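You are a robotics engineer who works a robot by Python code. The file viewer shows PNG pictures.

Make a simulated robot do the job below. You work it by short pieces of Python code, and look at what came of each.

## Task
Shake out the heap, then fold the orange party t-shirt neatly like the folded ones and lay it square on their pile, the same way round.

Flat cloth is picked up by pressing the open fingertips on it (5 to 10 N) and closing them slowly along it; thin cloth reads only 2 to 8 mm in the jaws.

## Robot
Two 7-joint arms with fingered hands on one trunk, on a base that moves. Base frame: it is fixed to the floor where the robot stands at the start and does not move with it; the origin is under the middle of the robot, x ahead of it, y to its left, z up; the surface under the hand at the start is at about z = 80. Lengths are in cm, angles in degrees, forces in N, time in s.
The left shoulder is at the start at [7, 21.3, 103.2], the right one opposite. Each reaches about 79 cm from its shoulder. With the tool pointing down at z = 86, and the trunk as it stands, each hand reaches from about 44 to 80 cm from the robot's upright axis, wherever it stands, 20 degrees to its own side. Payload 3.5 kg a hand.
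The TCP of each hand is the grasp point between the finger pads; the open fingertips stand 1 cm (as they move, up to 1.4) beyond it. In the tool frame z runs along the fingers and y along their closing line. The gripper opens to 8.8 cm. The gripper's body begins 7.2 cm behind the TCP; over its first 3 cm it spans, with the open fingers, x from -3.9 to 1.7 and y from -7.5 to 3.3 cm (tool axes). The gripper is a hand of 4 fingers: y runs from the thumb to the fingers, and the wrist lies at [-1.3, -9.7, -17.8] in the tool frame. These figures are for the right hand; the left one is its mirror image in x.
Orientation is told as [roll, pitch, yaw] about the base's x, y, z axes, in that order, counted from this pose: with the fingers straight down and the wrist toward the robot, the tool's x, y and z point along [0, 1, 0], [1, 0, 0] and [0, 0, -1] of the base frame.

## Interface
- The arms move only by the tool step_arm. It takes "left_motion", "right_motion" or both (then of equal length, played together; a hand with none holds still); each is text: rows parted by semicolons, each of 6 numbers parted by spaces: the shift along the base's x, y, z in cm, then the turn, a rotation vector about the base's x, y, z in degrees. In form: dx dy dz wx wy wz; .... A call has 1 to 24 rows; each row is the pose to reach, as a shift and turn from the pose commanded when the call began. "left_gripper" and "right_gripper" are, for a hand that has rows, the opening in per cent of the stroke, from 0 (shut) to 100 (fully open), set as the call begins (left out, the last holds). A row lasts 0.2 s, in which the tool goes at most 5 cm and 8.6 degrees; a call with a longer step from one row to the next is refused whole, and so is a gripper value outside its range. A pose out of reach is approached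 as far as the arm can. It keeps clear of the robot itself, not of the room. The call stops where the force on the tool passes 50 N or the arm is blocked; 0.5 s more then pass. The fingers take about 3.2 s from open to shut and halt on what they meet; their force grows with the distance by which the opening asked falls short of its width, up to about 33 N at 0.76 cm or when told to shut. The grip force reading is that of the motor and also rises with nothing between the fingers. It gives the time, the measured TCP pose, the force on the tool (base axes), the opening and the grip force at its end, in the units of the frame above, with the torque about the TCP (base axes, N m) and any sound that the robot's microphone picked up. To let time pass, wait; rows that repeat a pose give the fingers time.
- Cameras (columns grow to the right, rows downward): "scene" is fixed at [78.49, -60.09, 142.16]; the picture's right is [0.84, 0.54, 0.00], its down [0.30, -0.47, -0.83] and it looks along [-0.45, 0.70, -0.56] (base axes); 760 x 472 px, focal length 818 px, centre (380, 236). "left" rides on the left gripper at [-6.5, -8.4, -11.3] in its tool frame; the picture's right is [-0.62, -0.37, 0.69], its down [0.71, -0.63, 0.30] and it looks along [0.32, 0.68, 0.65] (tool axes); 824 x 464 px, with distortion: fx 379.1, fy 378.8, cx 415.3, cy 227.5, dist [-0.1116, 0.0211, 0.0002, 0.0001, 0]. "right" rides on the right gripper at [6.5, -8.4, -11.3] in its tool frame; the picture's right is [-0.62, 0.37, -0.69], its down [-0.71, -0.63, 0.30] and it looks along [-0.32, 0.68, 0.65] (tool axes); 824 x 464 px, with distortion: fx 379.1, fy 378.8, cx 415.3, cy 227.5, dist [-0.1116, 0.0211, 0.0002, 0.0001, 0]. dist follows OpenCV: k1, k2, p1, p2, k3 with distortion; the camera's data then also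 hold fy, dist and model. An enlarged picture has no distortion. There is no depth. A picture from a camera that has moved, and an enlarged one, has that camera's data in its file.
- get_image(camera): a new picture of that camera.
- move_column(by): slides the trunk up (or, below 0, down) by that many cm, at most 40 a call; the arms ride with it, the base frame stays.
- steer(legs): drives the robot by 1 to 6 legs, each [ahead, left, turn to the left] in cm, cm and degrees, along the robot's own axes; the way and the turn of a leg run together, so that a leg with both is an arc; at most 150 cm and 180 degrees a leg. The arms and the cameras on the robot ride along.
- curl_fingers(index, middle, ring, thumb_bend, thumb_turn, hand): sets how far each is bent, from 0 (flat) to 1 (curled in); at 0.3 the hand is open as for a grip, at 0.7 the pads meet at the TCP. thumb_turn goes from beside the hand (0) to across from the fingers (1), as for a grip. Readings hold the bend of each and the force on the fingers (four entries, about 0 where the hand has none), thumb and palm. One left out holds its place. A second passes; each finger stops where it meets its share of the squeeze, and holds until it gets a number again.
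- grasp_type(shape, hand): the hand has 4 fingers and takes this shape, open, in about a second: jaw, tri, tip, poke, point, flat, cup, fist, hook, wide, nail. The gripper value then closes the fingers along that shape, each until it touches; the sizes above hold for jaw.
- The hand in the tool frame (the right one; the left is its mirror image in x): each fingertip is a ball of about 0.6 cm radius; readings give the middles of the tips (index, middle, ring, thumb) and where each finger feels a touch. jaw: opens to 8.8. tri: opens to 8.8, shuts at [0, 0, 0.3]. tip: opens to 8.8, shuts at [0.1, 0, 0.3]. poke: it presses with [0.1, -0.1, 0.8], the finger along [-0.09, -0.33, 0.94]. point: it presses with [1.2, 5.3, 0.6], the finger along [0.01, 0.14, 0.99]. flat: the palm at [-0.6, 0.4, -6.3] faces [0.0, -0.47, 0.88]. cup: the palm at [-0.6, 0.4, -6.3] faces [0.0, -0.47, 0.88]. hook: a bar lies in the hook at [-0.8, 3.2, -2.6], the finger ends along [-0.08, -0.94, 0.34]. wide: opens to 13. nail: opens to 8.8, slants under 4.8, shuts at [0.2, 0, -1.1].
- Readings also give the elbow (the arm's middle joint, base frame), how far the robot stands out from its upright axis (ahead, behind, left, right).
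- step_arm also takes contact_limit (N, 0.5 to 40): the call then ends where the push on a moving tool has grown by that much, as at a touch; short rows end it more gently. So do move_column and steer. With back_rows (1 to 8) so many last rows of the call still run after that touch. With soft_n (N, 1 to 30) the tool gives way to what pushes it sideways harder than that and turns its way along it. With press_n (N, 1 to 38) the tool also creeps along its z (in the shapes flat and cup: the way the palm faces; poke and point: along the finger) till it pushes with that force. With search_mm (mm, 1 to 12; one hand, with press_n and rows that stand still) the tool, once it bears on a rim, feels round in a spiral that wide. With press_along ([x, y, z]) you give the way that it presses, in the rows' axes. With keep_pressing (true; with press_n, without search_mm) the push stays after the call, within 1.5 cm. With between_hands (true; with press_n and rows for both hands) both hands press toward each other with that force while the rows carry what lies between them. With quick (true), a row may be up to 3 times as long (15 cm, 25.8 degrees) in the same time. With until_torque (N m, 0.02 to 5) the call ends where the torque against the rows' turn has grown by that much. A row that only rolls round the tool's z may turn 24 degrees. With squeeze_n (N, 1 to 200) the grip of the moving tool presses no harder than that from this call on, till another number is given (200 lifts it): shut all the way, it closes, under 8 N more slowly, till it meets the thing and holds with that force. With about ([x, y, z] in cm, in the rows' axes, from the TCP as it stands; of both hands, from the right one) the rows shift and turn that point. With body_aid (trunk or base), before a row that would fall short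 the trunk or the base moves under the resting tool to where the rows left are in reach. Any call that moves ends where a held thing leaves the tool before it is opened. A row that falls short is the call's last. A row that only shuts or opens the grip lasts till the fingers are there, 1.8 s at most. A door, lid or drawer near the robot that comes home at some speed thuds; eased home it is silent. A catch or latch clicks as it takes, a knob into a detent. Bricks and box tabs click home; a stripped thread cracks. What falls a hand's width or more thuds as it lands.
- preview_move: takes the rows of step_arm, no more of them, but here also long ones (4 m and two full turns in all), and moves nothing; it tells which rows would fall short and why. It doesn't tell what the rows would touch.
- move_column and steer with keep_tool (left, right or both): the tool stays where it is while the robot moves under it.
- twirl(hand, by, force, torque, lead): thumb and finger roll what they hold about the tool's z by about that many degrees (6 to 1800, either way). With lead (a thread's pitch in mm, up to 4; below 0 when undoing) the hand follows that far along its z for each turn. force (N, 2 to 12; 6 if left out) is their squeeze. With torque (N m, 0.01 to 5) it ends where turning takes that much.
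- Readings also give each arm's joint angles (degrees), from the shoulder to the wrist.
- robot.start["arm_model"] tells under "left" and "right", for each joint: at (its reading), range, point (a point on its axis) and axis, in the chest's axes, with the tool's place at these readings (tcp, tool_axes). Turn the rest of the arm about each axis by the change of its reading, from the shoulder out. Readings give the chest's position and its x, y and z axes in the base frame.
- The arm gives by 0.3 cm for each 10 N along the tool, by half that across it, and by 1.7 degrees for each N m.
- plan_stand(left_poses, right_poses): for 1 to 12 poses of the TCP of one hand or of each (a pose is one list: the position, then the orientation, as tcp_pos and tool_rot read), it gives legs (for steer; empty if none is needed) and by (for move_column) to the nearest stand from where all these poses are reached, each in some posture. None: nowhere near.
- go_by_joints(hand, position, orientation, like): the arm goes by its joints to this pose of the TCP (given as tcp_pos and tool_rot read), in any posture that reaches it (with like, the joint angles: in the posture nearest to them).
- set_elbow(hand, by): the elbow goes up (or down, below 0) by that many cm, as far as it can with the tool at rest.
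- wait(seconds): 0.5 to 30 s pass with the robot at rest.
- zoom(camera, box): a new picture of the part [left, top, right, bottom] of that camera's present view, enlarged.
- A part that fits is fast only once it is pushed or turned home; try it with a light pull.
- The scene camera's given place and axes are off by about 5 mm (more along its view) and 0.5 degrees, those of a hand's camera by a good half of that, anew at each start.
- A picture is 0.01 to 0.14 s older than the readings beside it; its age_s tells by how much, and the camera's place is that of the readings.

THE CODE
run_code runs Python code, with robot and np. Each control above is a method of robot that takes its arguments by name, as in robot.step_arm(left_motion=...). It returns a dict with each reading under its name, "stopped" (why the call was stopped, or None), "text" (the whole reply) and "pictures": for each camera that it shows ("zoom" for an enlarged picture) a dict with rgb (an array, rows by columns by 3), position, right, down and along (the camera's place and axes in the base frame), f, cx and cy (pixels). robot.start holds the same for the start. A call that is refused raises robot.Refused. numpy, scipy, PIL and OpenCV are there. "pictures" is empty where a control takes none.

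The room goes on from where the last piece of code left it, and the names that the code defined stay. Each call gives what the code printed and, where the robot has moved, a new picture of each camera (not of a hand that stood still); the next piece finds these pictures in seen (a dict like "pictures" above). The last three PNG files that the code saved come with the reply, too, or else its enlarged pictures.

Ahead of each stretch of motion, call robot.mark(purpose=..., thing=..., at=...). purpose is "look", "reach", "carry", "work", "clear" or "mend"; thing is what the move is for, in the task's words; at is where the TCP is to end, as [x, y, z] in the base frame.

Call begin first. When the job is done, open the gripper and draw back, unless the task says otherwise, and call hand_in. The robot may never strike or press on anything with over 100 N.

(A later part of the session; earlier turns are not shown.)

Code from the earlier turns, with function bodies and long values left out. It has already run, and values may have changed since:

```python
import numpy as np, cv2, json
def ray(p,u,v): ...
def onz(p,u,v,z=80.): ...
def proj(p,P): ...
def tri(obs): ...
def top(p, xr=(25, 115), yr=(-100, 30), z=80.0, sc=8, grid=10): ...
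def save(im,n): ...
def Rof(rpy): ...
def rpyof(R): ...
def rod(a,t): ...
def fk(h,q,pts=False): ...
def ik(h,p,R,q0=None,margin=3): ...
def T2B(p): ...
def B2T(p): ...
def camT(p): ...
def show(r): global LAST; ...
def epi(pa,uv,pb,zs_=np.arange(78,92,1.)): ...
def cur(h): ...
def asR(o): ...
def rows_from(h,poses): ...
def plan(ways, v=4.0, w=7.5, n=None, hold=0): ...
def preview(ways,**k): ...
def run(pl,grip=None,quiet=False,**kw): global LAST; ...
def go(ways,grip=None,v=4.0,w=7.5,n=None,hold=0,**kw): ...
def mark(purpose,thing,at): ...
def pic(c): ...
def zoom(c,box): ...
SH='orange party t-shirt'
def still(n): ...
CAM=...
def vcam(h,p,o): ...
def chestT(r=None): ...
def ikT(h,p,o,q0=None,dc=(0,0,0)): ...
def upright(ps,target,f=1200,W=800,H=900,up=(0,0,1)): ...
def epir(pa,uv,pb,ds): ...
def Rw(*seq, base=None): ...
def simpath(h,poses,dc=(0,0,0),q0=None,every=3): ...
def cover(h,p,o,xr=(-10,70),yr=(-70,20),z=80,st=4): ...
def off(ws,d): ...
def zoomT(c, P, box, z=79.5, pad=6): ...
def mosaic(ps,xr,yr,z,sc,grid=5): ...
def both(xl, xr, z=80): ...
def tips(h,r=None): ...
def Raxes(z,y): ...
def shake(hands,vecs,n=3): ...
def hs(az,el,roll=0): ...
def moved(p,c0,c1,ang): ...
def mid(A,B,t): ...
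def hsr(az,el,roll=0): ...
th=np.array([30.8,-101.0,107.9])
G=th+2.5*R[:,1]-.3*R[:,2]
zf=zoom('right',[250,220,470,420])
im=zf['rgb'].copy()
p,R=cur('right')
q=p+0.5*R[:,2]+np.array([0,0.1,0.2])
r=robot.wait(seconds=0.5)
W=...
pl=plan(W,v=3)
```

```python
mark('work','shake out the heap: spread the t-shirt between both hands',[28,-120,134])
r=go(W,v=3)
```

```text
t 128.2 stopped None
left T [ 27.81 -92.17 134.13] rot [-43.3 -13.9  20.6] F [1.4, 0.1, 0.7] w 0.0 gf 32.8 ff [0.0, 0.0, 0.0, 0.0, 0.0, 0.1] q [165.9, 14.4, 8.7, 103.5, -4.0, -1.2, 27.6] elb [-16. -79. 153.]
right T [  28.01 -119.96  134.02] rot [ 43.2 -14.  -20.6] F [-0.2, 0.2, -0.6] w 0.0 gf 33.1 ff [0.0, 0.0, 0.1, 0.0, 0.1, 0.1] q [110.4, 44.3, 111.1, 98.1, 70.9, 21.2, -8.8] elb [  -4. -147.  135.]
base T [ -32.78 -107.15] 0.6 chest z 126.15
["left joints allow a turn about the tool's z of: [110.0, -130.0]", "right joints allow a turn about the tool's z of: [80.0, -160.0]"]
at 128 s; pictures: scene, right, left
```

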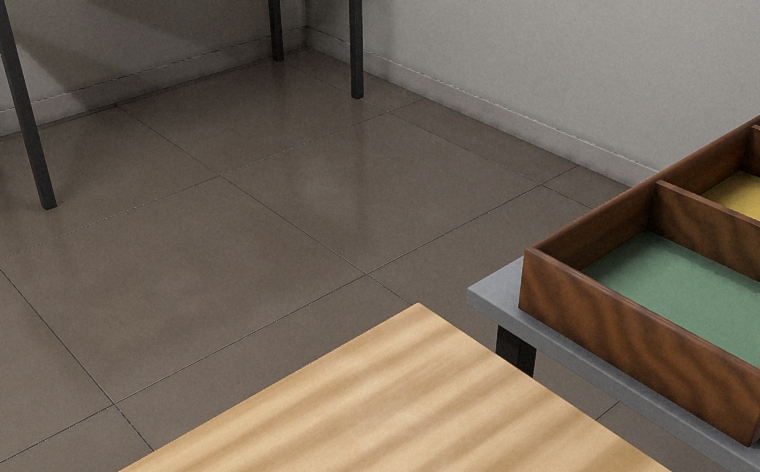

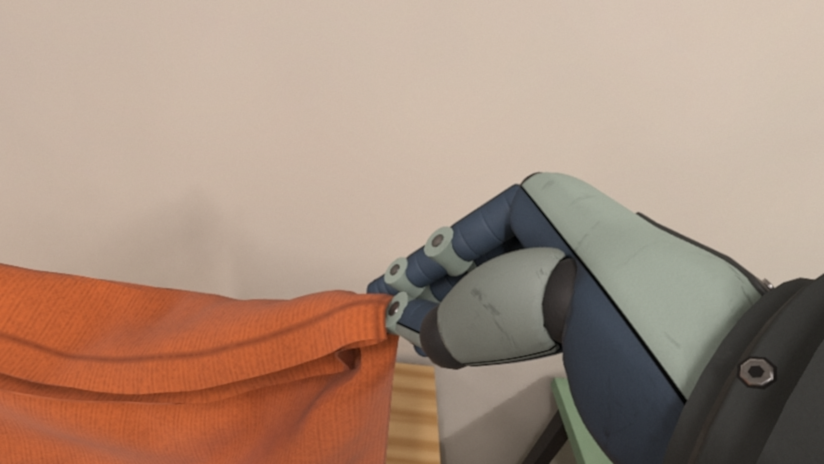

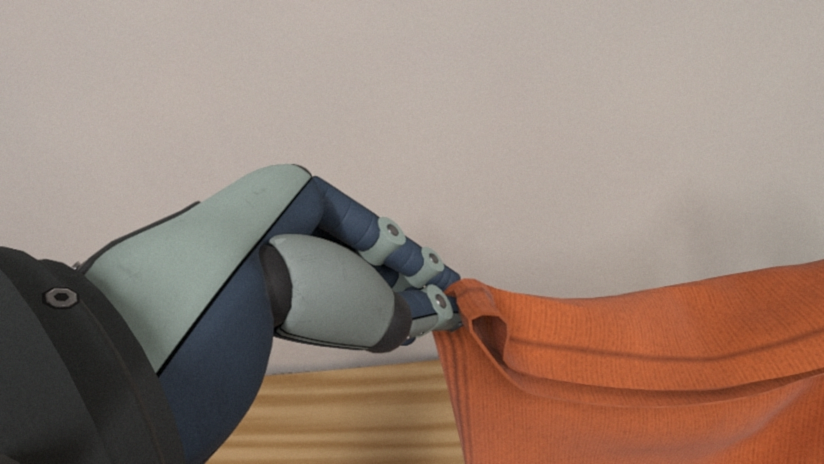

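```python
RLs=Raxes([.05,-.6,-.8],[1,0,0]);RRs=Raxes([.05,.6,-.8],[1,0,0])
W={'left':[([24,-91.3,131],RLs)],'right':[([24,-120.9,131],RRs)]}
preview(W)
r=go(W,v=2,quiet=True);print(r['left_ft_force'],r['right_ft_force'])
pl=shake(['left','right'],[(3,0,4),(-3,0,-4)],3)
print(robot.preview_move(left_motion=rows_from('left',pl['left']),right_motion=rows_from('right',pl['right']))['text'])
```

```text
5 rows: every row is in reach
left fingertips at the last pose, as now bent (base frame): [[36.8, -85.5, 131.0], [37.1, -84.4, 130.0], [37.0, -83.1, 129.5], [35.8, -84.8, 130.7]]
right fingertips at the last pose, as now bent (base frame): [[28.6, -112.6, 131.1], [28.3, -113.8, 130.1], [27.6, -114.8, 129.5], [27.9, -113.0, 130.8]]
["left joints allow a turn about the tool's z of: [90.0, -120.0]", "right joints allow a turn about the tool's z of: [70.0, -130.0]"]
[-0.1, -0.1, 0.1] [-0.1, 0.2, -0.4]
every row is in reach
left fingertips at the last pose, as now bent (base frame): [[36.8, -85.5, 131.0], [37.1, -84.4, 130.0], [37.0, -83.1, 129.5], [35.8, -84.8, 130.7]]
right fingertips at the last pose, as now bent (base frame): [[28.6, -112.6, 131.1], [28.3, -113.8, 130.1], [27.6, -114.8, 129.5], [28.0, -113.0, 130.8]]
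at 133 s; pictures: scene, right, left
```

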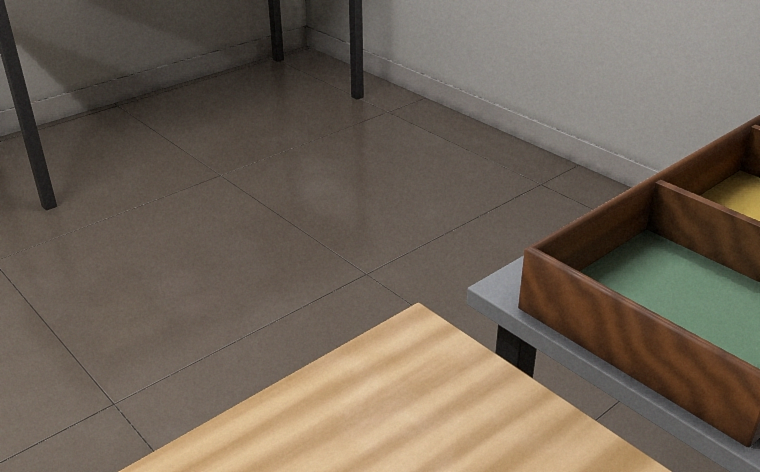

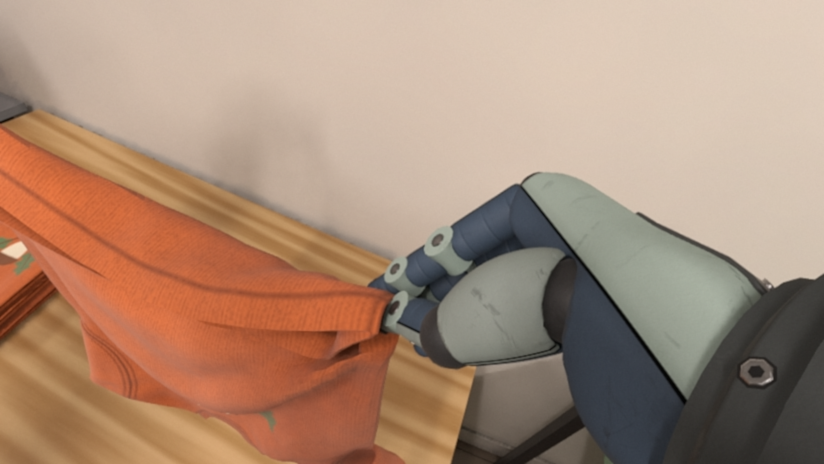

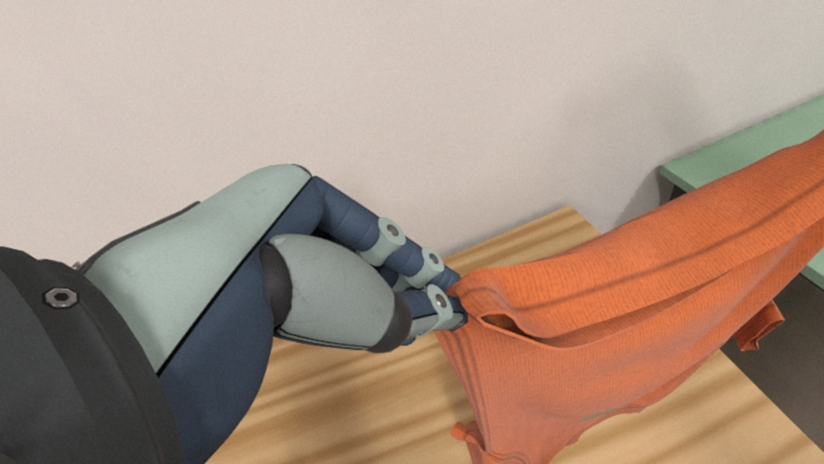

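```python
mark('work','shake out the t-shirt with both hands',[24,-91,131])
for h,dy in(('left',.35),('right',-.35)): pl[h]=[(p+np.array([0,dy,0]),R) for p,R in pl[h]]
r=run(pl,quick=True,quiet=True)
r=robot.wait(seconds=1.0);show(r)
```

```text
["left joints allow a turn about the tool's z of: [90.0, -120.0]", "right joints allow a turn about the tool's z of: [70.0, -110.0]"]
t 138.4 stopped None
left T [ 24.43 -90.9  130.73] rot [-36.8  -2.3   2. ] F [0.4, -0.1, 0.3] w 0.0 gf 32.9 ff [0.1, 0.1, 0.0, 0.0, 0.0, 0.1] q [161.9, 20.7, 5.7, 96.3, -14.1, -25.6, 15.0] elb [-15. -76. 152.]
right T [  24.43 -121.22  130.75] rot [37.  -2.2 -1.8] F [-0.1, 0.5, -0.4] w 0.0 gf 32.6 ff [0.1, 0.0, 0.0, 0.0, 0.0, 0.0] q [139.9, 46.9, 63.6, 95.7, 45.3, -17.4, -12.1] elb [ -10. -148.  142.]
base T [ -32.78 -107.15] 0.6 chest z 126.2
at 139 s; pictures: scene, right, left
```

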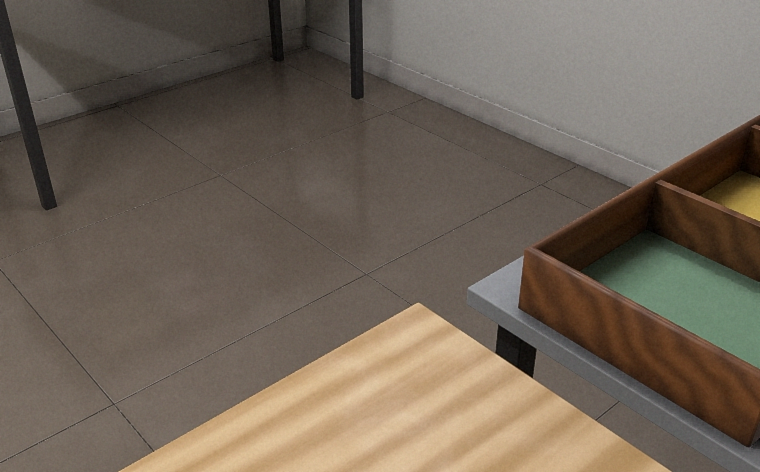

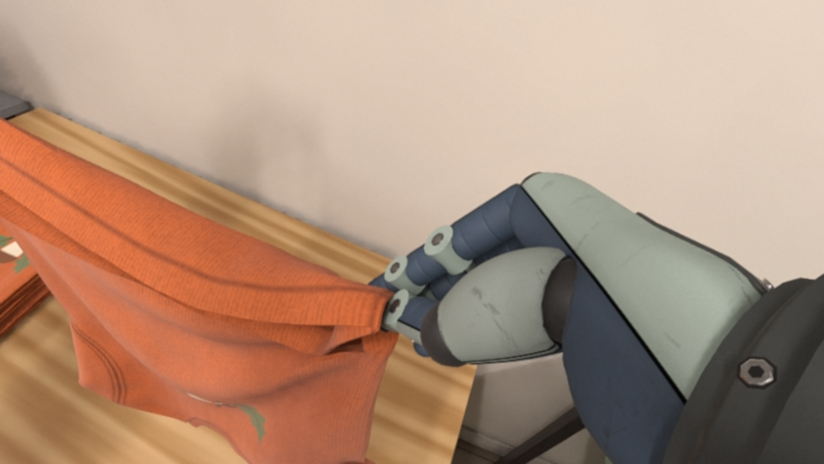

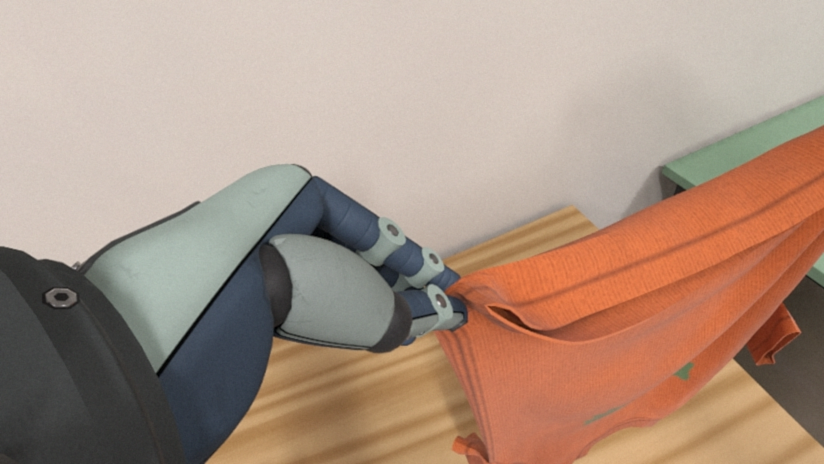

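```python
def mir(R):
    Q=np.diag([1,-1,1.])@R;Q[:,0]*=-1;return Q
YC=-105.5;HW=15.15
def pair(seq,yc=None,hw=None):
    yc=YC if yc is None else yc;hw=HW if hw is None else hw
    return {'left':[([x,yc+hw,z],R) for x,z,R in seq],'right':[([x,yc-hw,z],mir(R)) for x,z,R in seq]}
Ra=Raxes([.68,-.55,-.48],[.6,.2,.7]);Rb=Raxes([.45,-.75,-.5],[.7,0,.7]);Rc=Raxes([.15,-.75,-.65],[.55,-.45,.7]);Rd=Raxes([.1,-.65,-.75],[.5,-.55,.65])
seq=[(44,125,Ra),(41,117,Ra),(28,104,Rb),(13,91,Rc),(3,84,Rd)]
W=pair(seq);pl=plan(W,v=3.2);print(len(pl['left']));simpath('left',pl['left']);simpath('right',pl['right']);preview(W,v=3.2)
for R in(Ra,Rb,Rc,Rd): print('x',R[:,0].round(2),'wrist',(R@np.array([1.3,-9.7,-17.8])).round(1),'cam',(R@CAM['left'][0]).round(1))
```

```text
29
   0 [ 27. -91. 131.] [157.  20.   7.  92. -15. -23.  14.] 0.0 0.0
   3 [ 39. -91. 129.] [138.  18.  11.  73. -19.  -5.   8.] 0.0 0.0
   6 [ 44. -90. 126.] [123.  17.  12.  66. -28.  19.  -1.] 0.0 0.0
   9 [ 42. -90. 119.] [116.  18.  10.  72. -38.  33. -11.] 0.0 0.0
   12 [ 37. -90. 112.] [109.  20.   4.  75. -57.  34. -22.] 0.0 0.0
   15 [ 31. -90. 106.] [101.  23.  -0.  78. -75.  29. -34.] 0.0 0.0
   18 [ 24. -90. 101.] [ 91.  30.   5.  77. -81.  13. -47.] 0.0 0.0
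   21 [ 18. -90.  95.] [ 82.  35.  11.  76. -81.  -3. -59.] 0.0 0.0
   24 [ 11. -90.  90.] [ 76.  37.  10.  76. -81. -13. -70.] 0.0 0.0
   27 [  4. -90.  85.] [ 71.  36.   5.  83. -81. -12. -84.] 0.0 0.0
   28 [  3. -90.  84.] [ 70.  36.   4.  83. -81. -11. -86.] 0.0 0.0
   0 [  27. -121.  131.] [137.  45.  63.  92.  42. -15. -14.] 0.0 0.0
   3 [  39. -121.  129.] [122.  38.  62.  77.  20.  -1. -25.] 0.0 0.0
   6 [  44. -121.  126.] [109.  35.  59.  72.  -7.  15. -37.] 0.0 0.0
   9 [  42. -121.  119.] [100.  37.  55.  77. -24.  23. -46.] 0.0 0.0
   12 [  37. -121.  112.] [ 94.  41.  50.  83. -37.  19. -53.] 0.0 0.0
   15 [  31. -121.  106.] [ 88.  46.  45.  88. -48.  10. -59.] 0.0 0.0
   18 [  24. -121.  101.] [ 82.  47.  40.  89. -55.  -2. -66.] 0.0 0.0
   21 [  18. -121.   95.] [ 77.  47.  34.  87. -60. -13. -73.] 0.0 0.0
   24 [  11. -121.   90.] [ 73.  46.  29.  87. -63. -19. -82.] 0.0 0.0
   27 [   4. -121.   85.] [ 69.  46.  23.  92. -63. -17. -95.] 0.0 0.0
   28 [   3. -121.   84.] [ 68.  45.  22.  92. -63. -16. -97.] 0.0 0.0
29 rows: every row is in reach
left fingertips at the last pose, as now bent (base frame): [[15.9, -78.4, 84.3], [17.4, -78.3, 83.9], [18.5, -77.4, 83.5], [16.1, -77.5, 83.6]]
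right fingertips at the last pose, as now bent (base frame): [[7.6, -106.3, 84.3], [8.7, -107.3, 83.7], [9.3, -108.5, 83.4], [7.7, -107.1, 83.8]]
x [ 0.31  0.81 -0.5 ] wrist [-18.2   9.    0.9] cam [-15.3  -0.6   2.6]
x [ 0.53  0.67 -0.53] wrist [-14.3  14.4   1.5] cam [-14.5   4.3   3.2]
x [ 0.82  0.46 -0.34] wrist [-7.  18.5  4.5] cam [-11.7   9.5   3.9]
x [ 0.85  0.45 -0.28] wrist [-5.7 18.1  7.2] cam [-11.    9.6   5.3]
at 140 s; pictures: scene
```

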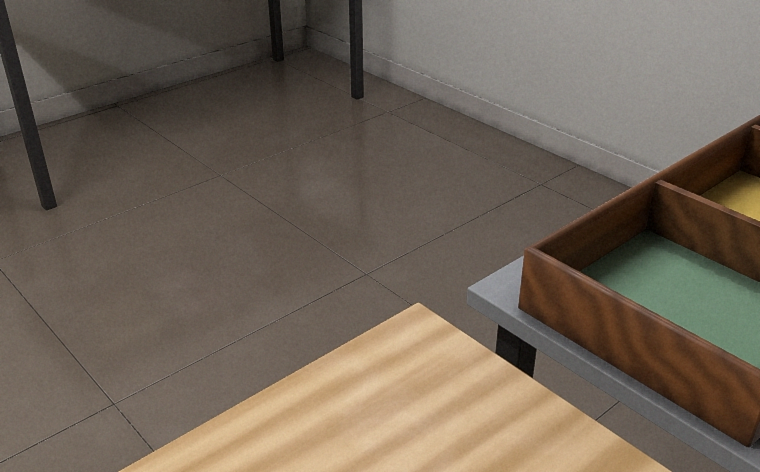

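```python
mark('work','spread the t-shirt flat on the table, print down',[1,-90.4,82])
r=run(pl)
```

```text
t 148.4 stopped None
left T [  3.06 -90.28  84.02] rot [-19.8 -36.4 -50.3] F [0.1, 0.1, 0.7] w 0.0 gf 33.1 ff [0.0, 0.1, 0.1, 0.0, 0.0, 0.1] q [69.7, 44.4, 16.4, 87.5, -68.2, -19.3, -92.1] elb [ -7. -65. 116.]
right T [   2.99 -120.6    84.04] rot [ 20.1 -36.7  50. ] F [-0.1, 0.0, -0.4] w 0.0 gf 32.8 ff [0.0, 0.0, 0.0, 0.0, 0.0, 0.1] q [68.0, 45.3, 21.5, 92.8, -63.3, -16.4, -97.6] elb [  -6. -148.  116.]
base T [ -32.78 -107.15] 0.6 chest z 126.24
["left joints allow a turn about the tool's z of: [120.0, -100.0]", "right joints allow a turn about the tool's z of: [90.0, -130.0]"]
at 149 s; pictures: scene, right, left
```

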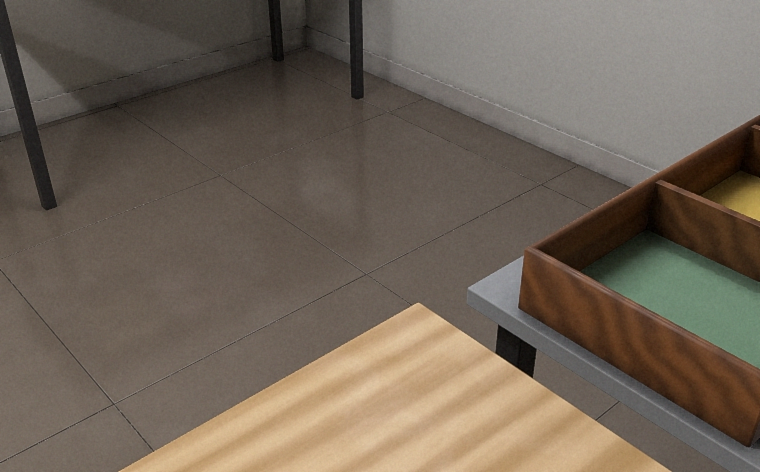

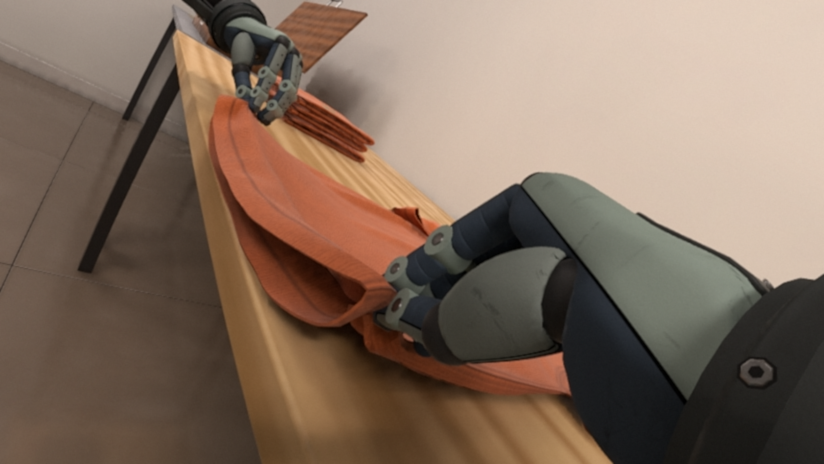

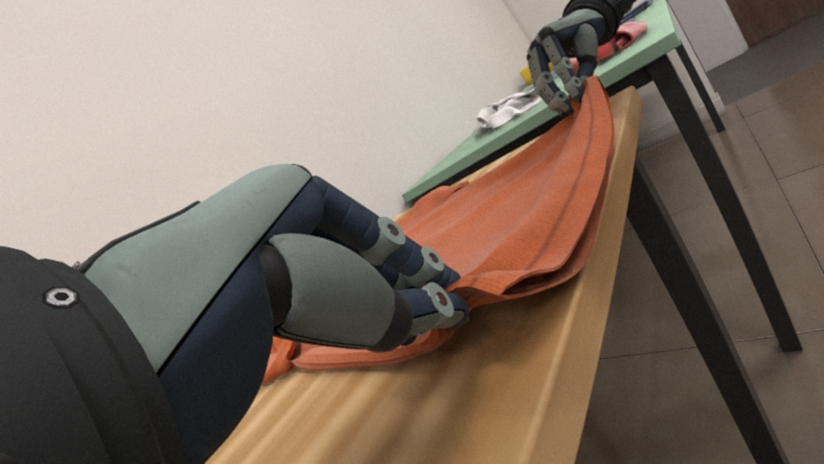

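```python
P16={k:camT(v) for k,v in seen.items()}
za=zoom('right',[170,70,470,360]);zb=zoom('left',[400,60,680,340])
Ua=upright([P16['right'],za],[4,-106,80],f=1000,W=1000,H=600);Ub=upright([P16['left'],zb],[4,-105,80],f=1000,W=1000,H=600)
save(Ua['rgb'],'a.png');save(Ub['rgb'],'b.png')
for z in(78.2,):
    print([onz(P16['right'],*uv,z).round(1) for uv in[(300,420),(235,280),(182,60)]],[onz(P16['left'],*uv,z).round(1) for uv in[(530,464),(590,260),(625,100)]])
```

```text
[array([   1.4, -121.7,   78.2]), array([   0.3, -113. ,   78.2]), array([ -0.3, -46.4,  78.2])] [array([  0.7, -87.3,  78.2]), array([   0.9, -100. ,   78.2]), array([   1.8, -138.4,   78.2])]
at 149 s; pictures: a.png, b.png
```

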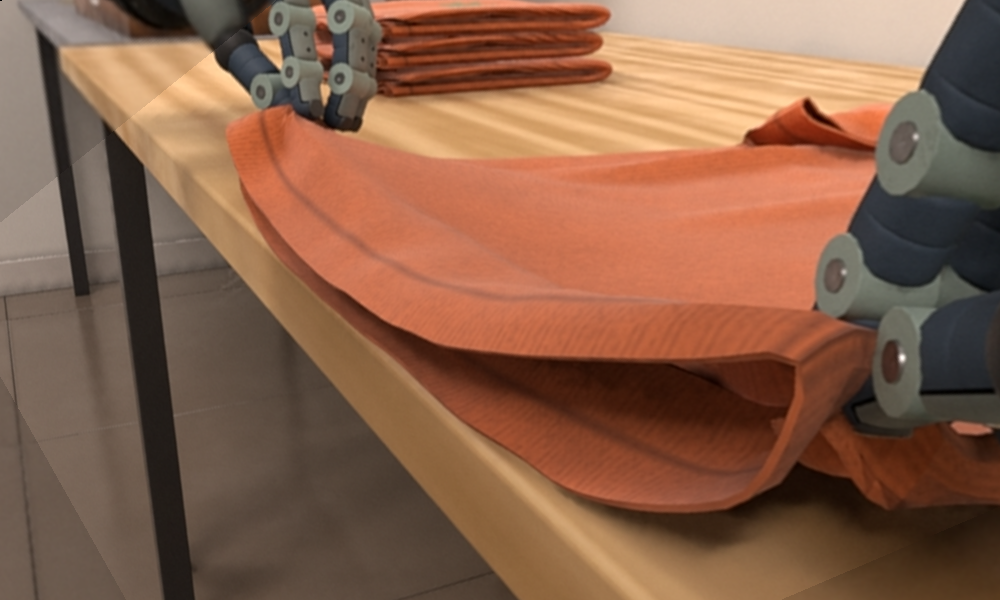

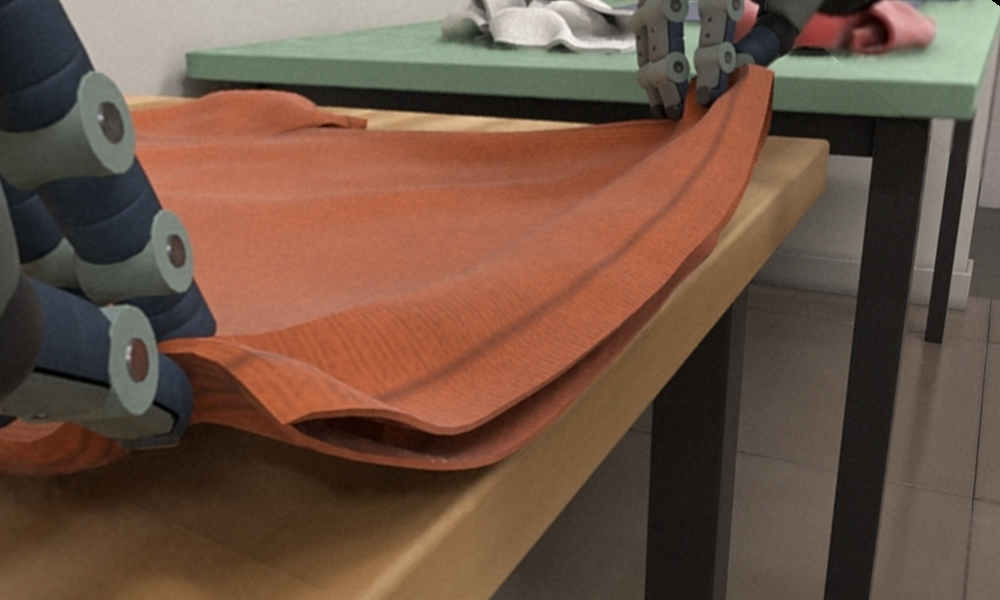

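```python
W=pair([(0.3,81.2,Rd)],hw=16.1)
r=go(W,v=1.2,quiet=True);print(r['left_ft_force'],r['right_ft_force'])
mark('clear',SH,[8,-80,112])
r=robot.step_arm(left_motion=still(3),right_motion=still(3),left_gripper=32,right_gripper=32);LAST=r
VL=([10,-82,114],Rof([0,0,-35]));VR=([10,-129,114],Rof([0,0,35]))
W={'left':[([0,-85.5,83],None),([1,-82,92],mid(Rd,VL[1],.3)),VL],'right':[([0,-125.5,83],None),([1,-129,92],mid(mir(Rd),VR[1],.3)),VR]}
preview(W)
for l in zip(cover('left',*VL,xr=(-6,54),yr=(-136,-70)),cover('right',*VR,xr=(-6,54),yr=(-136,-70))): print('  '.join(l))
```

```text
["left joints allow a turn about the tool's z of: [120.0, -110.0]", "right joints allow a turn about the tool's z of: [100.0, -120.0]"]
[-0.1, -1.7, 6.7] [1.3, 1.6, 5.3]
12 rows: every row is in reach
left fingertips at the last pose, as now bent (base frame): [[26.6, -73.6, 113.0], [27.7, -72.8, 113.0], [28.8, -71.9, 113.3], [24.6, -70.5, 113.2]]
right fingertips at the last pose, as now bent (base frame): [[14.0, -116.0, 112.9], [14.5, -117.3, 112.8], [15.0, -118.6, 113.2], [10.5, -117.5, 113.1]]
   54 hhhhhhhh###############     54 #################hhhhhh
   48 hh#####################     48 .################hh###h
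   42 h######################     42 ..#####################
   36 h#####################.     36 ..#####################
   30 h#####################.     30 ...####################
   24 h####################..     24 ....###################
   18 ####################...     18 .....##################
   12 ###################....     12 .....##################
    6 .##################....      6 ......#################
    0 ..################.....      0 .......###############.
   -6 .......................     -6 .......................
at 154 s; pictures: scene, right, left
```

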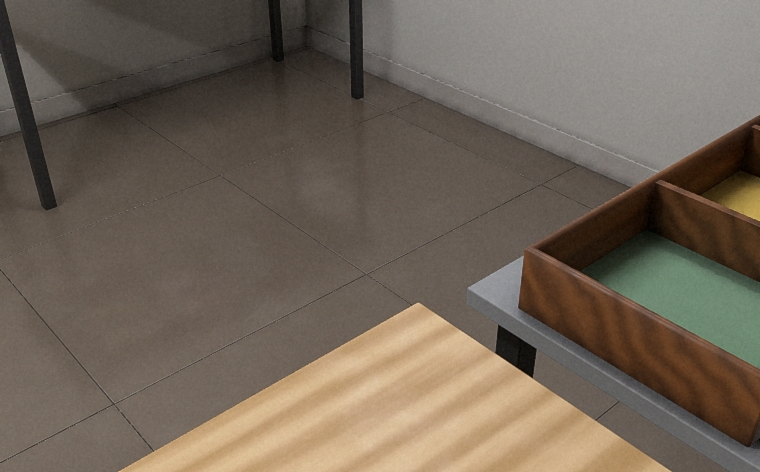

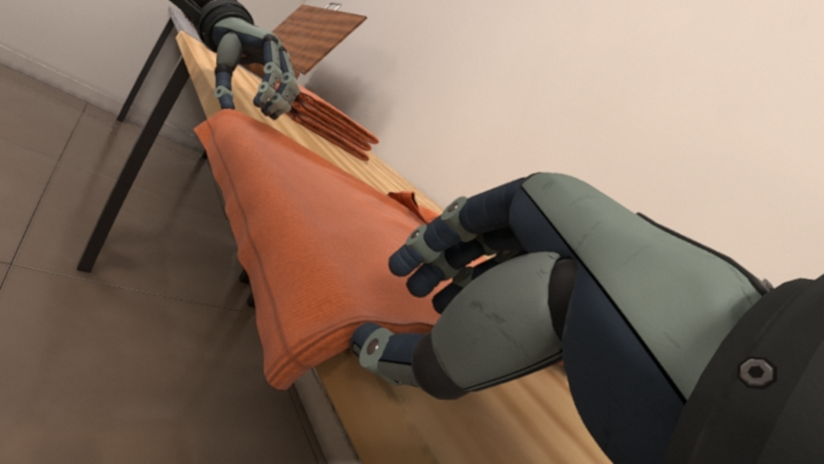

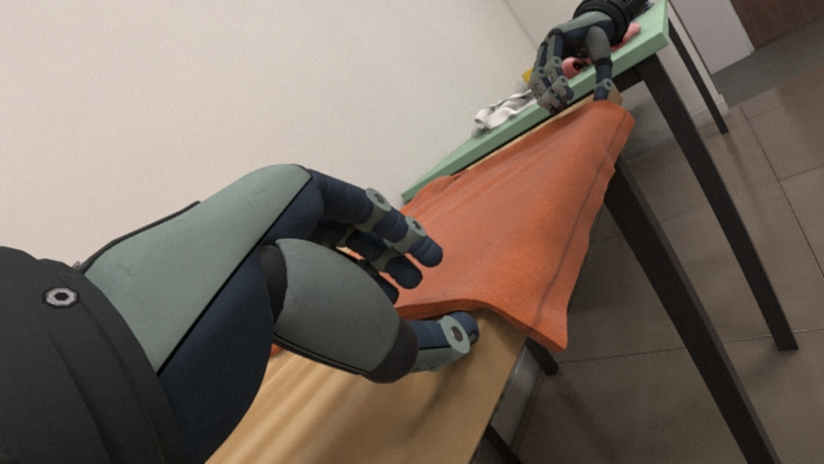

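```python
r=go(W,grip={'left':45,'right':45})
def survey(xr=(-8,52),yr=(-138,-72),z=78.8,sc=15,names=('a.png','b.png'),boxes=None):
    out={}
    for c,n in zip(('left','right'),names):
        P=pic(c);xm=(xr[0]+xr[1])/2;ym=(yr[0]+yr[1])/2
        L=[P]
        for b in boxes or [(xm,xr[1],yr[0],ym),(xm,xr[1],ym,yr[1]),(xr[0],xm,yr[0],ym),(xr[0],xm,ym,yr[1])]:
            try: L.append(zoomT(c,P,b,z))
            except Exception as e: pass
        out[c]=L;save(mosaic(L,xr,yr,z,sc),n)
    return out
S1=survey()
```

```text
t 157.1 stopped None
left T [  9.84 -81.88 113.37] rot [ -0.4   0.4 -35. ] F [-0.5, -0.3, 0.2] w 3.88 gf 0.0 ff [0.0, 0.0, 0.1, 0.0, 0.0, 0.0] q [161.1, 4.4, -29.5, 128.1, -39.3, -11.8, -48.5] elb [-14. -82. 153.]
right T [   9.72 -129.13  113.28] rot [ 0.4  1.  35. ] F [0.1, 0.3, 0.1] w 3.99 gf 0.1 ff [0.0, 0.1, 0.1, 0.0, 0.1, 0.0] q [163.6, 2.7, -24.8, 131.9, -35.0, -8.7, -45.0] elb [ -14. -131.  154.]
base T [ -32.78 -107.15] 0.6 chest z 126.31
["left joints allow a turn about the tool's z of: [160.0, -40.0]", "right joints allow a turn about the tool's z of: [40.0, -160.0]"]
at 157 s; pictures: scene, right, left, a.png, b.png
```

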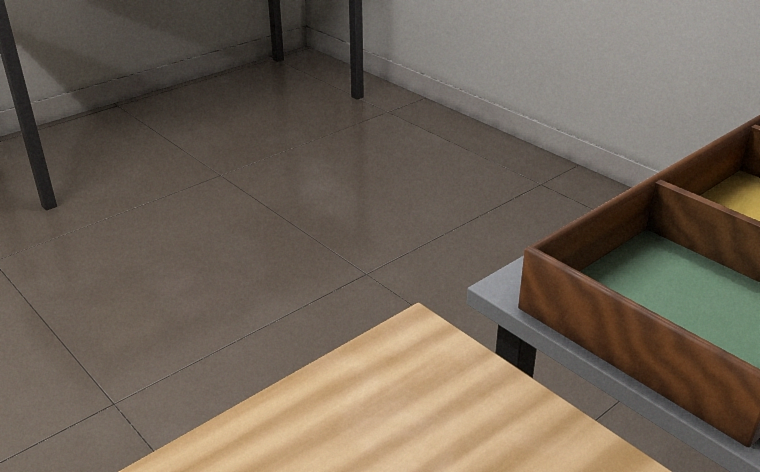

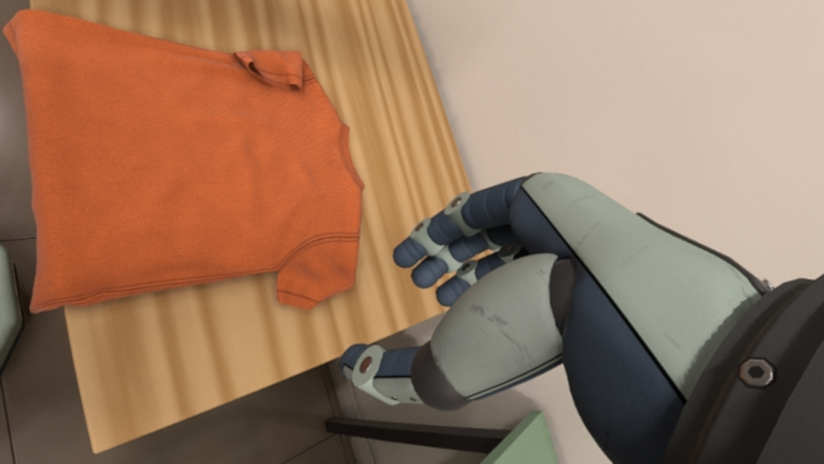

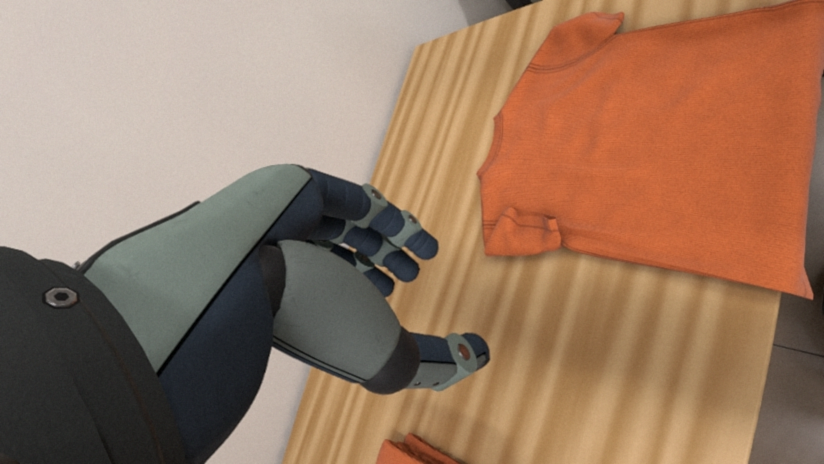

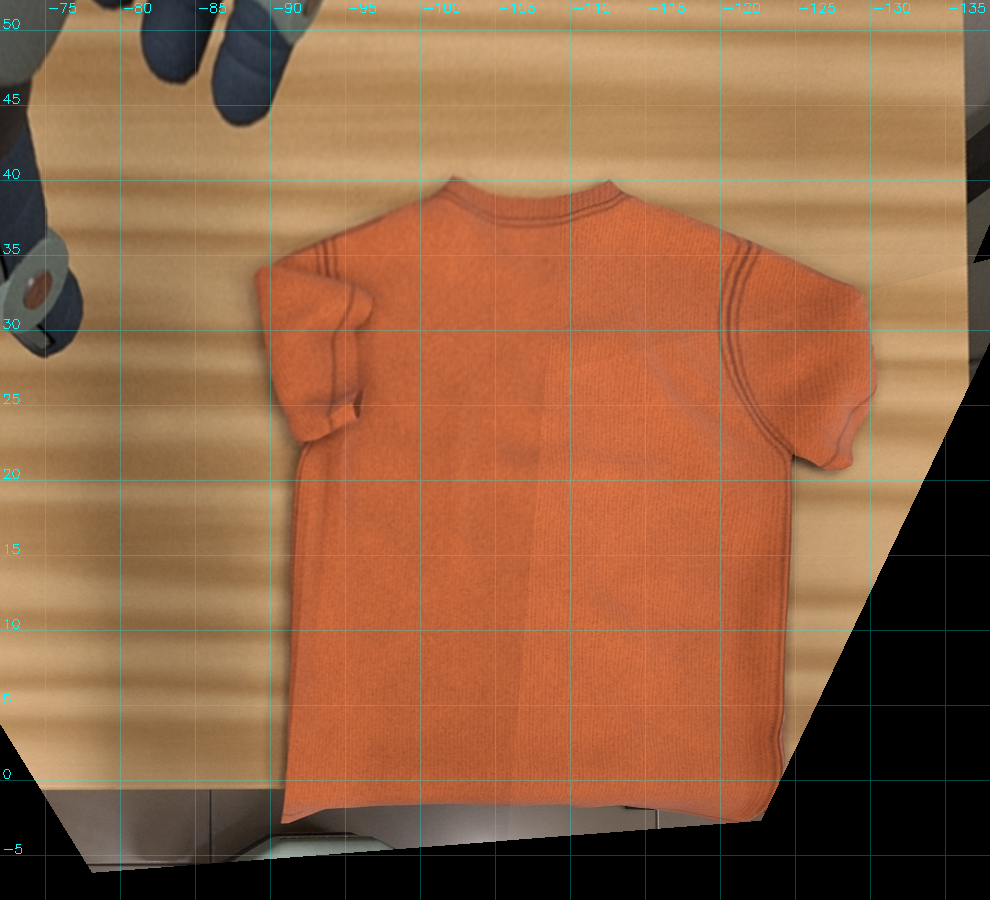

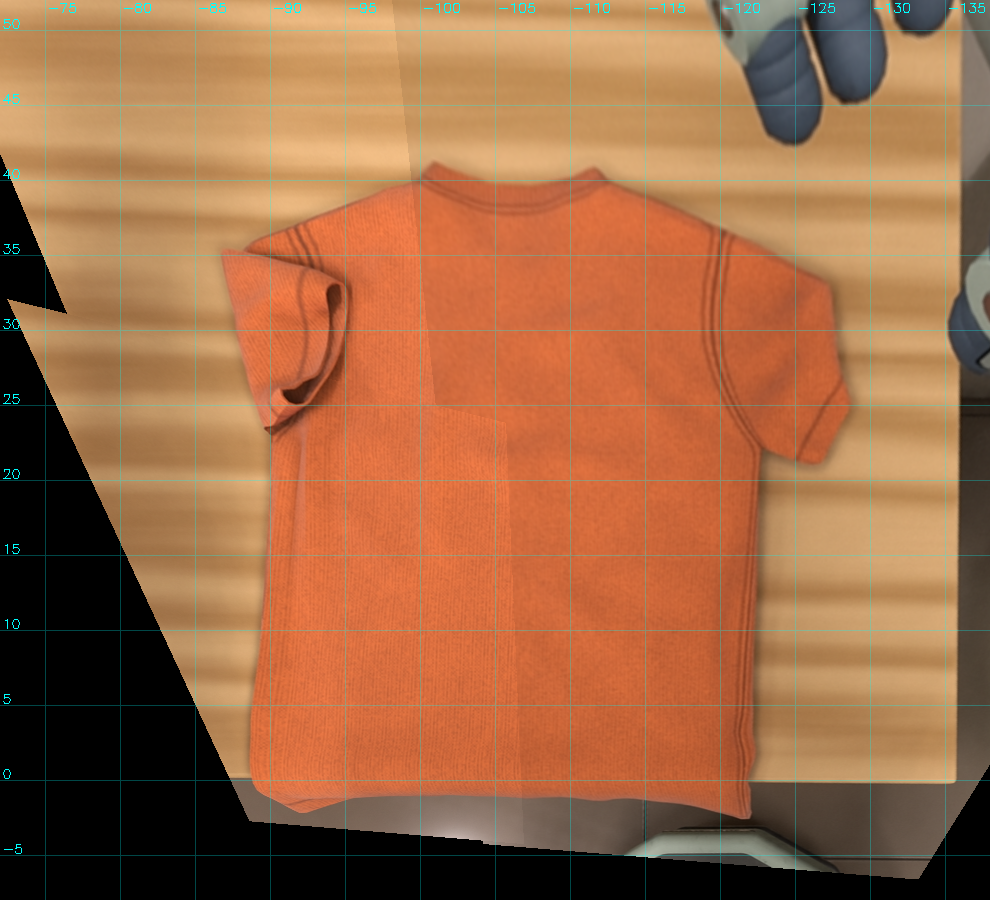

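```python
PL,PR=S1['left'][0],S1['right'][0]
def both(xl,xr,z=78.8):
    a=proj(PL,[*xl,z]);b=proj(PR,[*xr,z]);X,res=tri([(PL,*a),(PR,*b)]);return X.round(2).tolist(),round(float(res[0]),2)
for k,(a,b) in {'collarL':((40.2,-102.2),(41.2,-101)),'collarR':((40,-112.6),(40.9,-111.6)),'armpitR':((21.6,-124.7),(22.2,-122.6)),'armpitL':((22.5,-92.1),(23.2,-90.2)),'shoulderR':((36,-121.7),(36.8,-119.9)),'shoulderL':((36,-93.6),(37,-92)),'sleeve fold':((34,-89),(35.3,-86.8)),'sleeve hem top':((32.3,-96.8),(33,-94.6)),'sleeve hem low':((25,-95.5),(26,-90.8)),'hemline':((32.8,-95.6),(33.9,-92.8)),'sleeve R top':((32.6,-129.3),(33.1,-127.3))}.items(): print(k,both(a,b))
zsl=zoomT('right',PR,(20,38,-100,-85),z=81);zsl2=zoomT('left',PL,(20,38,-100,-85),z=81);zsr=zoomT('right',PR,(18,38,-132,-117),z=80)
save(zsl['rgb'],'a.png');save(zsl2['rgb'],'b.png');save(zsr['rgb'],'c.png')
```

```text
collarL ([39.68, -101.83, 79.94], 0.36)
collarR ([39.52, -112.07, 79.85], 0.33)
armpitR ([20.88, -122.89, 80.9], 0.26)
armpitL ([21.96, -91.77, 80.55], 0.3)
shoulderR ([34.91, -120.29, 80.66], 0.3)
shoulderL ([35.35, -93.32, 80.23], 0.38)
sleeve fold ([33.2, -88.79, 80.7], 0.5)
sleeve hem top ([31.18, -96.22, 80.84], 0.27)
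sleeve hem low ([23.13, -94.38, 82.97], 0.4)
hemline ([31.48, -94.96, 81.33], 0.42)
sleeve R top ([31.38, -127.36, 80.83], 0.19)
at 157 s; pictures: a.png, b.png, c.png
```

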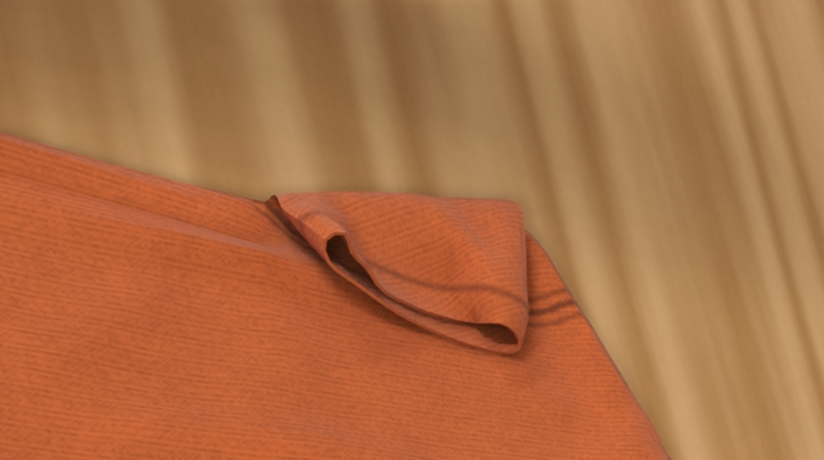

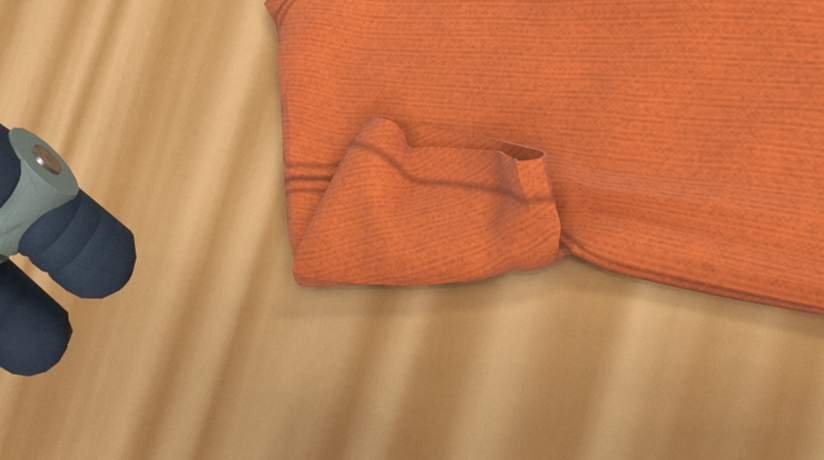

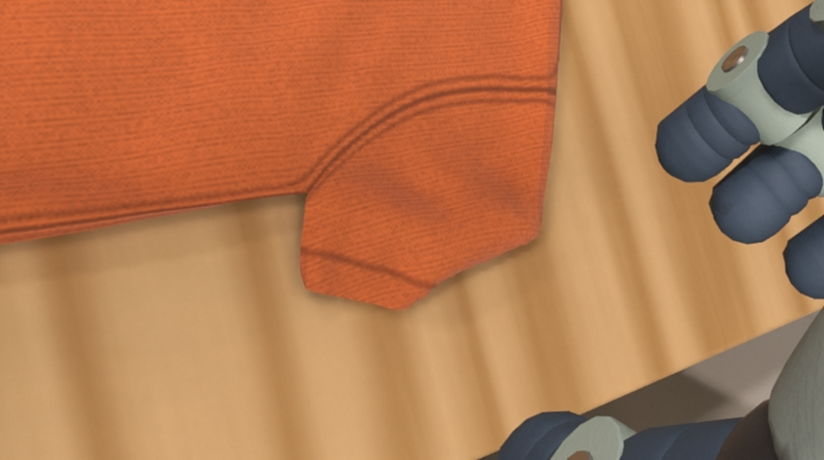

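```python
def Rx(t,R): return Rw(('x',t),base=R)
Rn=Rof([0,0,90]);Rf=Rof([0,0,-85])
def foldL(t):
    # t 0..1 ; poses for far (left) and near (right) hand
    pass
NEAR=[([3,-91.8,83.5],Rn),([3,-91.8,80.6],Rn),([3,-93.3,84.5],Rx(5,Rn)),([3,-98,86.5],Rx(20,Rn)),([3,-102.3,84.5],Rx(35,Rn)),([3,-104,82.3],Rx(40,Rn))]
FAR=[([28,-94.8,84.5],Rf),([28,-94.8,81.6],Rf),([28,-94.5,88],Rf),([28,-99,92],Rx(10,Rf)),([28,-107.5,88],Rx(20,Rf)),([28,-111.4,82.6],Rx(25,Rf))]
for dz in (-12,-18,-24):
    print(dz)
    for h,ws in(('left',FAR),('right',NEAR)):
        q=LAST[h+'_joint angles'];out=[]
        p0,R0_=cur(h);p0=p0+[0,0,dz]
        seqp=[(p0+(np.array(ws[0][0])-p0)*t,mid(R0_,ws[0][1],t)) for t in(.25,.5,.75)]+ws
        for p,R in seqp:
            q,e1,e2=ikT(h,p,R,q,dc=(0,0,dz));out.append(f'{e1:.1f}/{e2:.0f}')
        print('  ',h,out,q.round(0))
```

```text
-12
   left ['0.0/0', '0.0/0', '0.0/0', '0.0/0', '0.0/0', '0.0/0', '0.0/0', '0.0/0', '1.5/3'] [ 94. -20.  19.  30.  10. -54. -75.]
   right ['0.0/0', '0.0/0', '0.0/0', '0.0/0', '0.0/0', '0.0/0', '0.0/0', '0.0/0', '0.0/0'] [  92.   19.   17.  106.  -55.  -10. -106.]
-18
   left ['0.0/0', '0.0/0', '0.0/0', '0.0/0', '0.0/0', '0.0/0', '0.0/0', '0.0/0', '1.1/2'] [101. -20.  20.  33.   7. -59. -71.]
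   right ['0.0/0', '0.0/0', '0.0/0', '0.0/0', '0.0/0', '0.0/0', '0.0/0', '0.0/0', '0.0/0'] [ 104.   21.   16.  116.  -54.   -8. -103.]
-24
   left ['0.0/0', '0.0/0', '0.0/0', '0.0/0', '0.0/0', '0.0/0', '0.0/0', '0.0/0', '0.8/2'] [ 98. -20.   6.  15. -29. -73. -37.]
   right ['0.0/0', '0.0/0', '0.0/0', '0.0/0', '0.0/0', '0.0/0', '0.0/0', '0.0/0', '0.0/0'] [116.  20.  14. 123. -55.  -8. -98.]
at 157 s; pictures: none, as the robot has not moved
```

```python
mark('reach','left side of the t-shirt: sleeve end and hem',[28,-94.8,81.6])
r=robot.move_column(by=-16);LAST=r
W={'left':[([24,-91,92],Rof([0,0,-70])),([28,-94.8,85],Rf)],'right':[([4,-100,91],Rof([0,0,78])),([3,-91.8,84],Rn)]}
preview(W)
r=go(W,grip={'left':42,'right':42})
```

```text
13 rows: every row is in reach
left fingertips at the last pose, as now bent (base frame): [[38.5, -91.7, 84.7], [40.0, -92.0, 84.6], [41.2, -92.3, 85.0], [40.0, -86.7, 84.7]]
right fingertips at the last pose, as now bent (base frame): [[16.7, -76.8, 83.7], [18.0, -77.1, 83.6], [19.4, -77.5, 84.0], [15.7, -81.9, 83.8]]
t 163.3 stopped None
left T [ 28.07 -94.84  84.94] rot [  0.   -0.1 -85.1] F [-0.3, 0.0, 0.2] w 3.67 gf 0.0 ff [0.1, 0.0, 0.0, 0.0, 0.0, 0.0] q [103.3, 7.8, 4.1, 45.6, -50.0, -47.3, -51.8] elb [  3. -82. 114.]
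right T [  3.17 -91.79  84.  ] rot [-0.3 -0.1 89.9] F [-0.2, 0.2, 0.0] w 3.67 gf 0.0 ff [0.0, 0.0, 0.0, 0.1, 0.0, 0.0] q [124.8, -12.7, 41.1, 104.9, -4.6, -2.4, -58.3] elb [  -1. -120.  125.]
base T [ -32.78 -107.15] 0.6 chest z 110.31
["left joints allow a turn about the tool's z of: [20.0, -120.0]", "right joints allow a turn about the tool's z of: [30.0, -50.0]"]
at 163 s; pictures: scene, right, left
```

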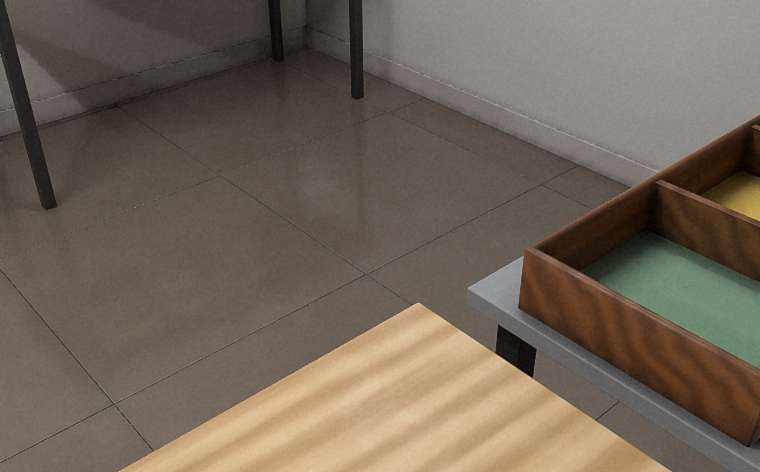

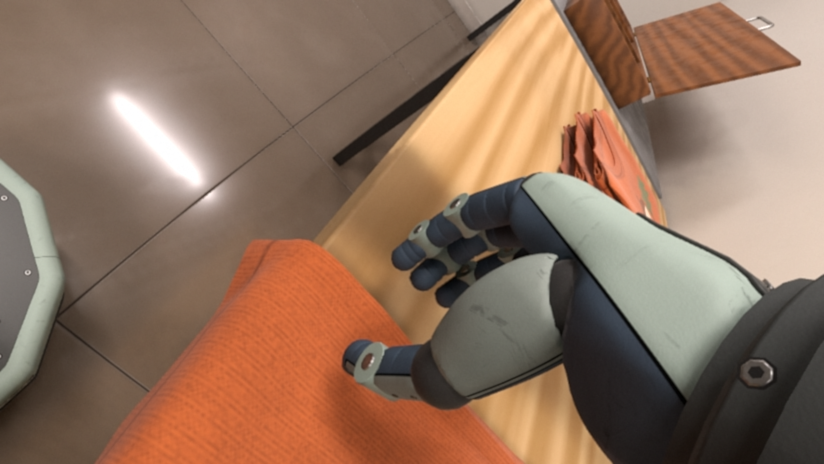

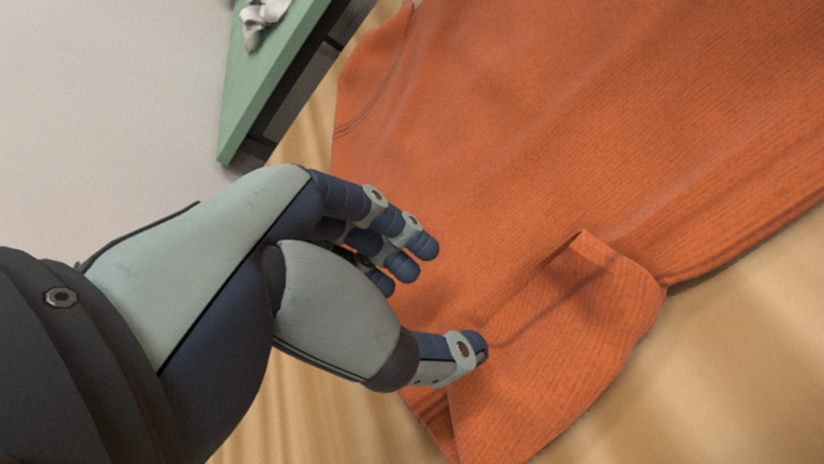

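```python
P17={k:camT(v) for k,v in seen.items()}
def withtips(h,P,xr,yr,z,sc=40,grid=2):
    im=mosaic(P if isinstance(P,list) else [P],xr,yr,z,sc,grid)
    for t in tips(h): cv2.circle(im,(int((yr[1]-t[1])*sc),int((xr[1]-t[0])*sc)),int(.6*sc),(0,255,0),1)
    return im
save(withtips('right',P17['right'],(-5,11),(-102,-84),80.3),'a.png')
save(withtips('left',P17['left'],(20,36),(-102,-84),81.8),'b.png')
print(tri([(P17['left'],582,230),(zsl2,543,152)]),tri([(P17['left'],667,290),(zsl2,563,245)]))
```

```text
(array([ 22.30993359, -94.78763408,  81.95516844]), [np.float64(0.20131080137940766), np.float64(0.2013108013794072)]) (array([ 21.40724411, -91.56623947,  80.6248055 ]), [np.float64(0.3712343991106351), np.float64(0.37123439911065825)])
at 163 s; pictures: a.png, b.png
```

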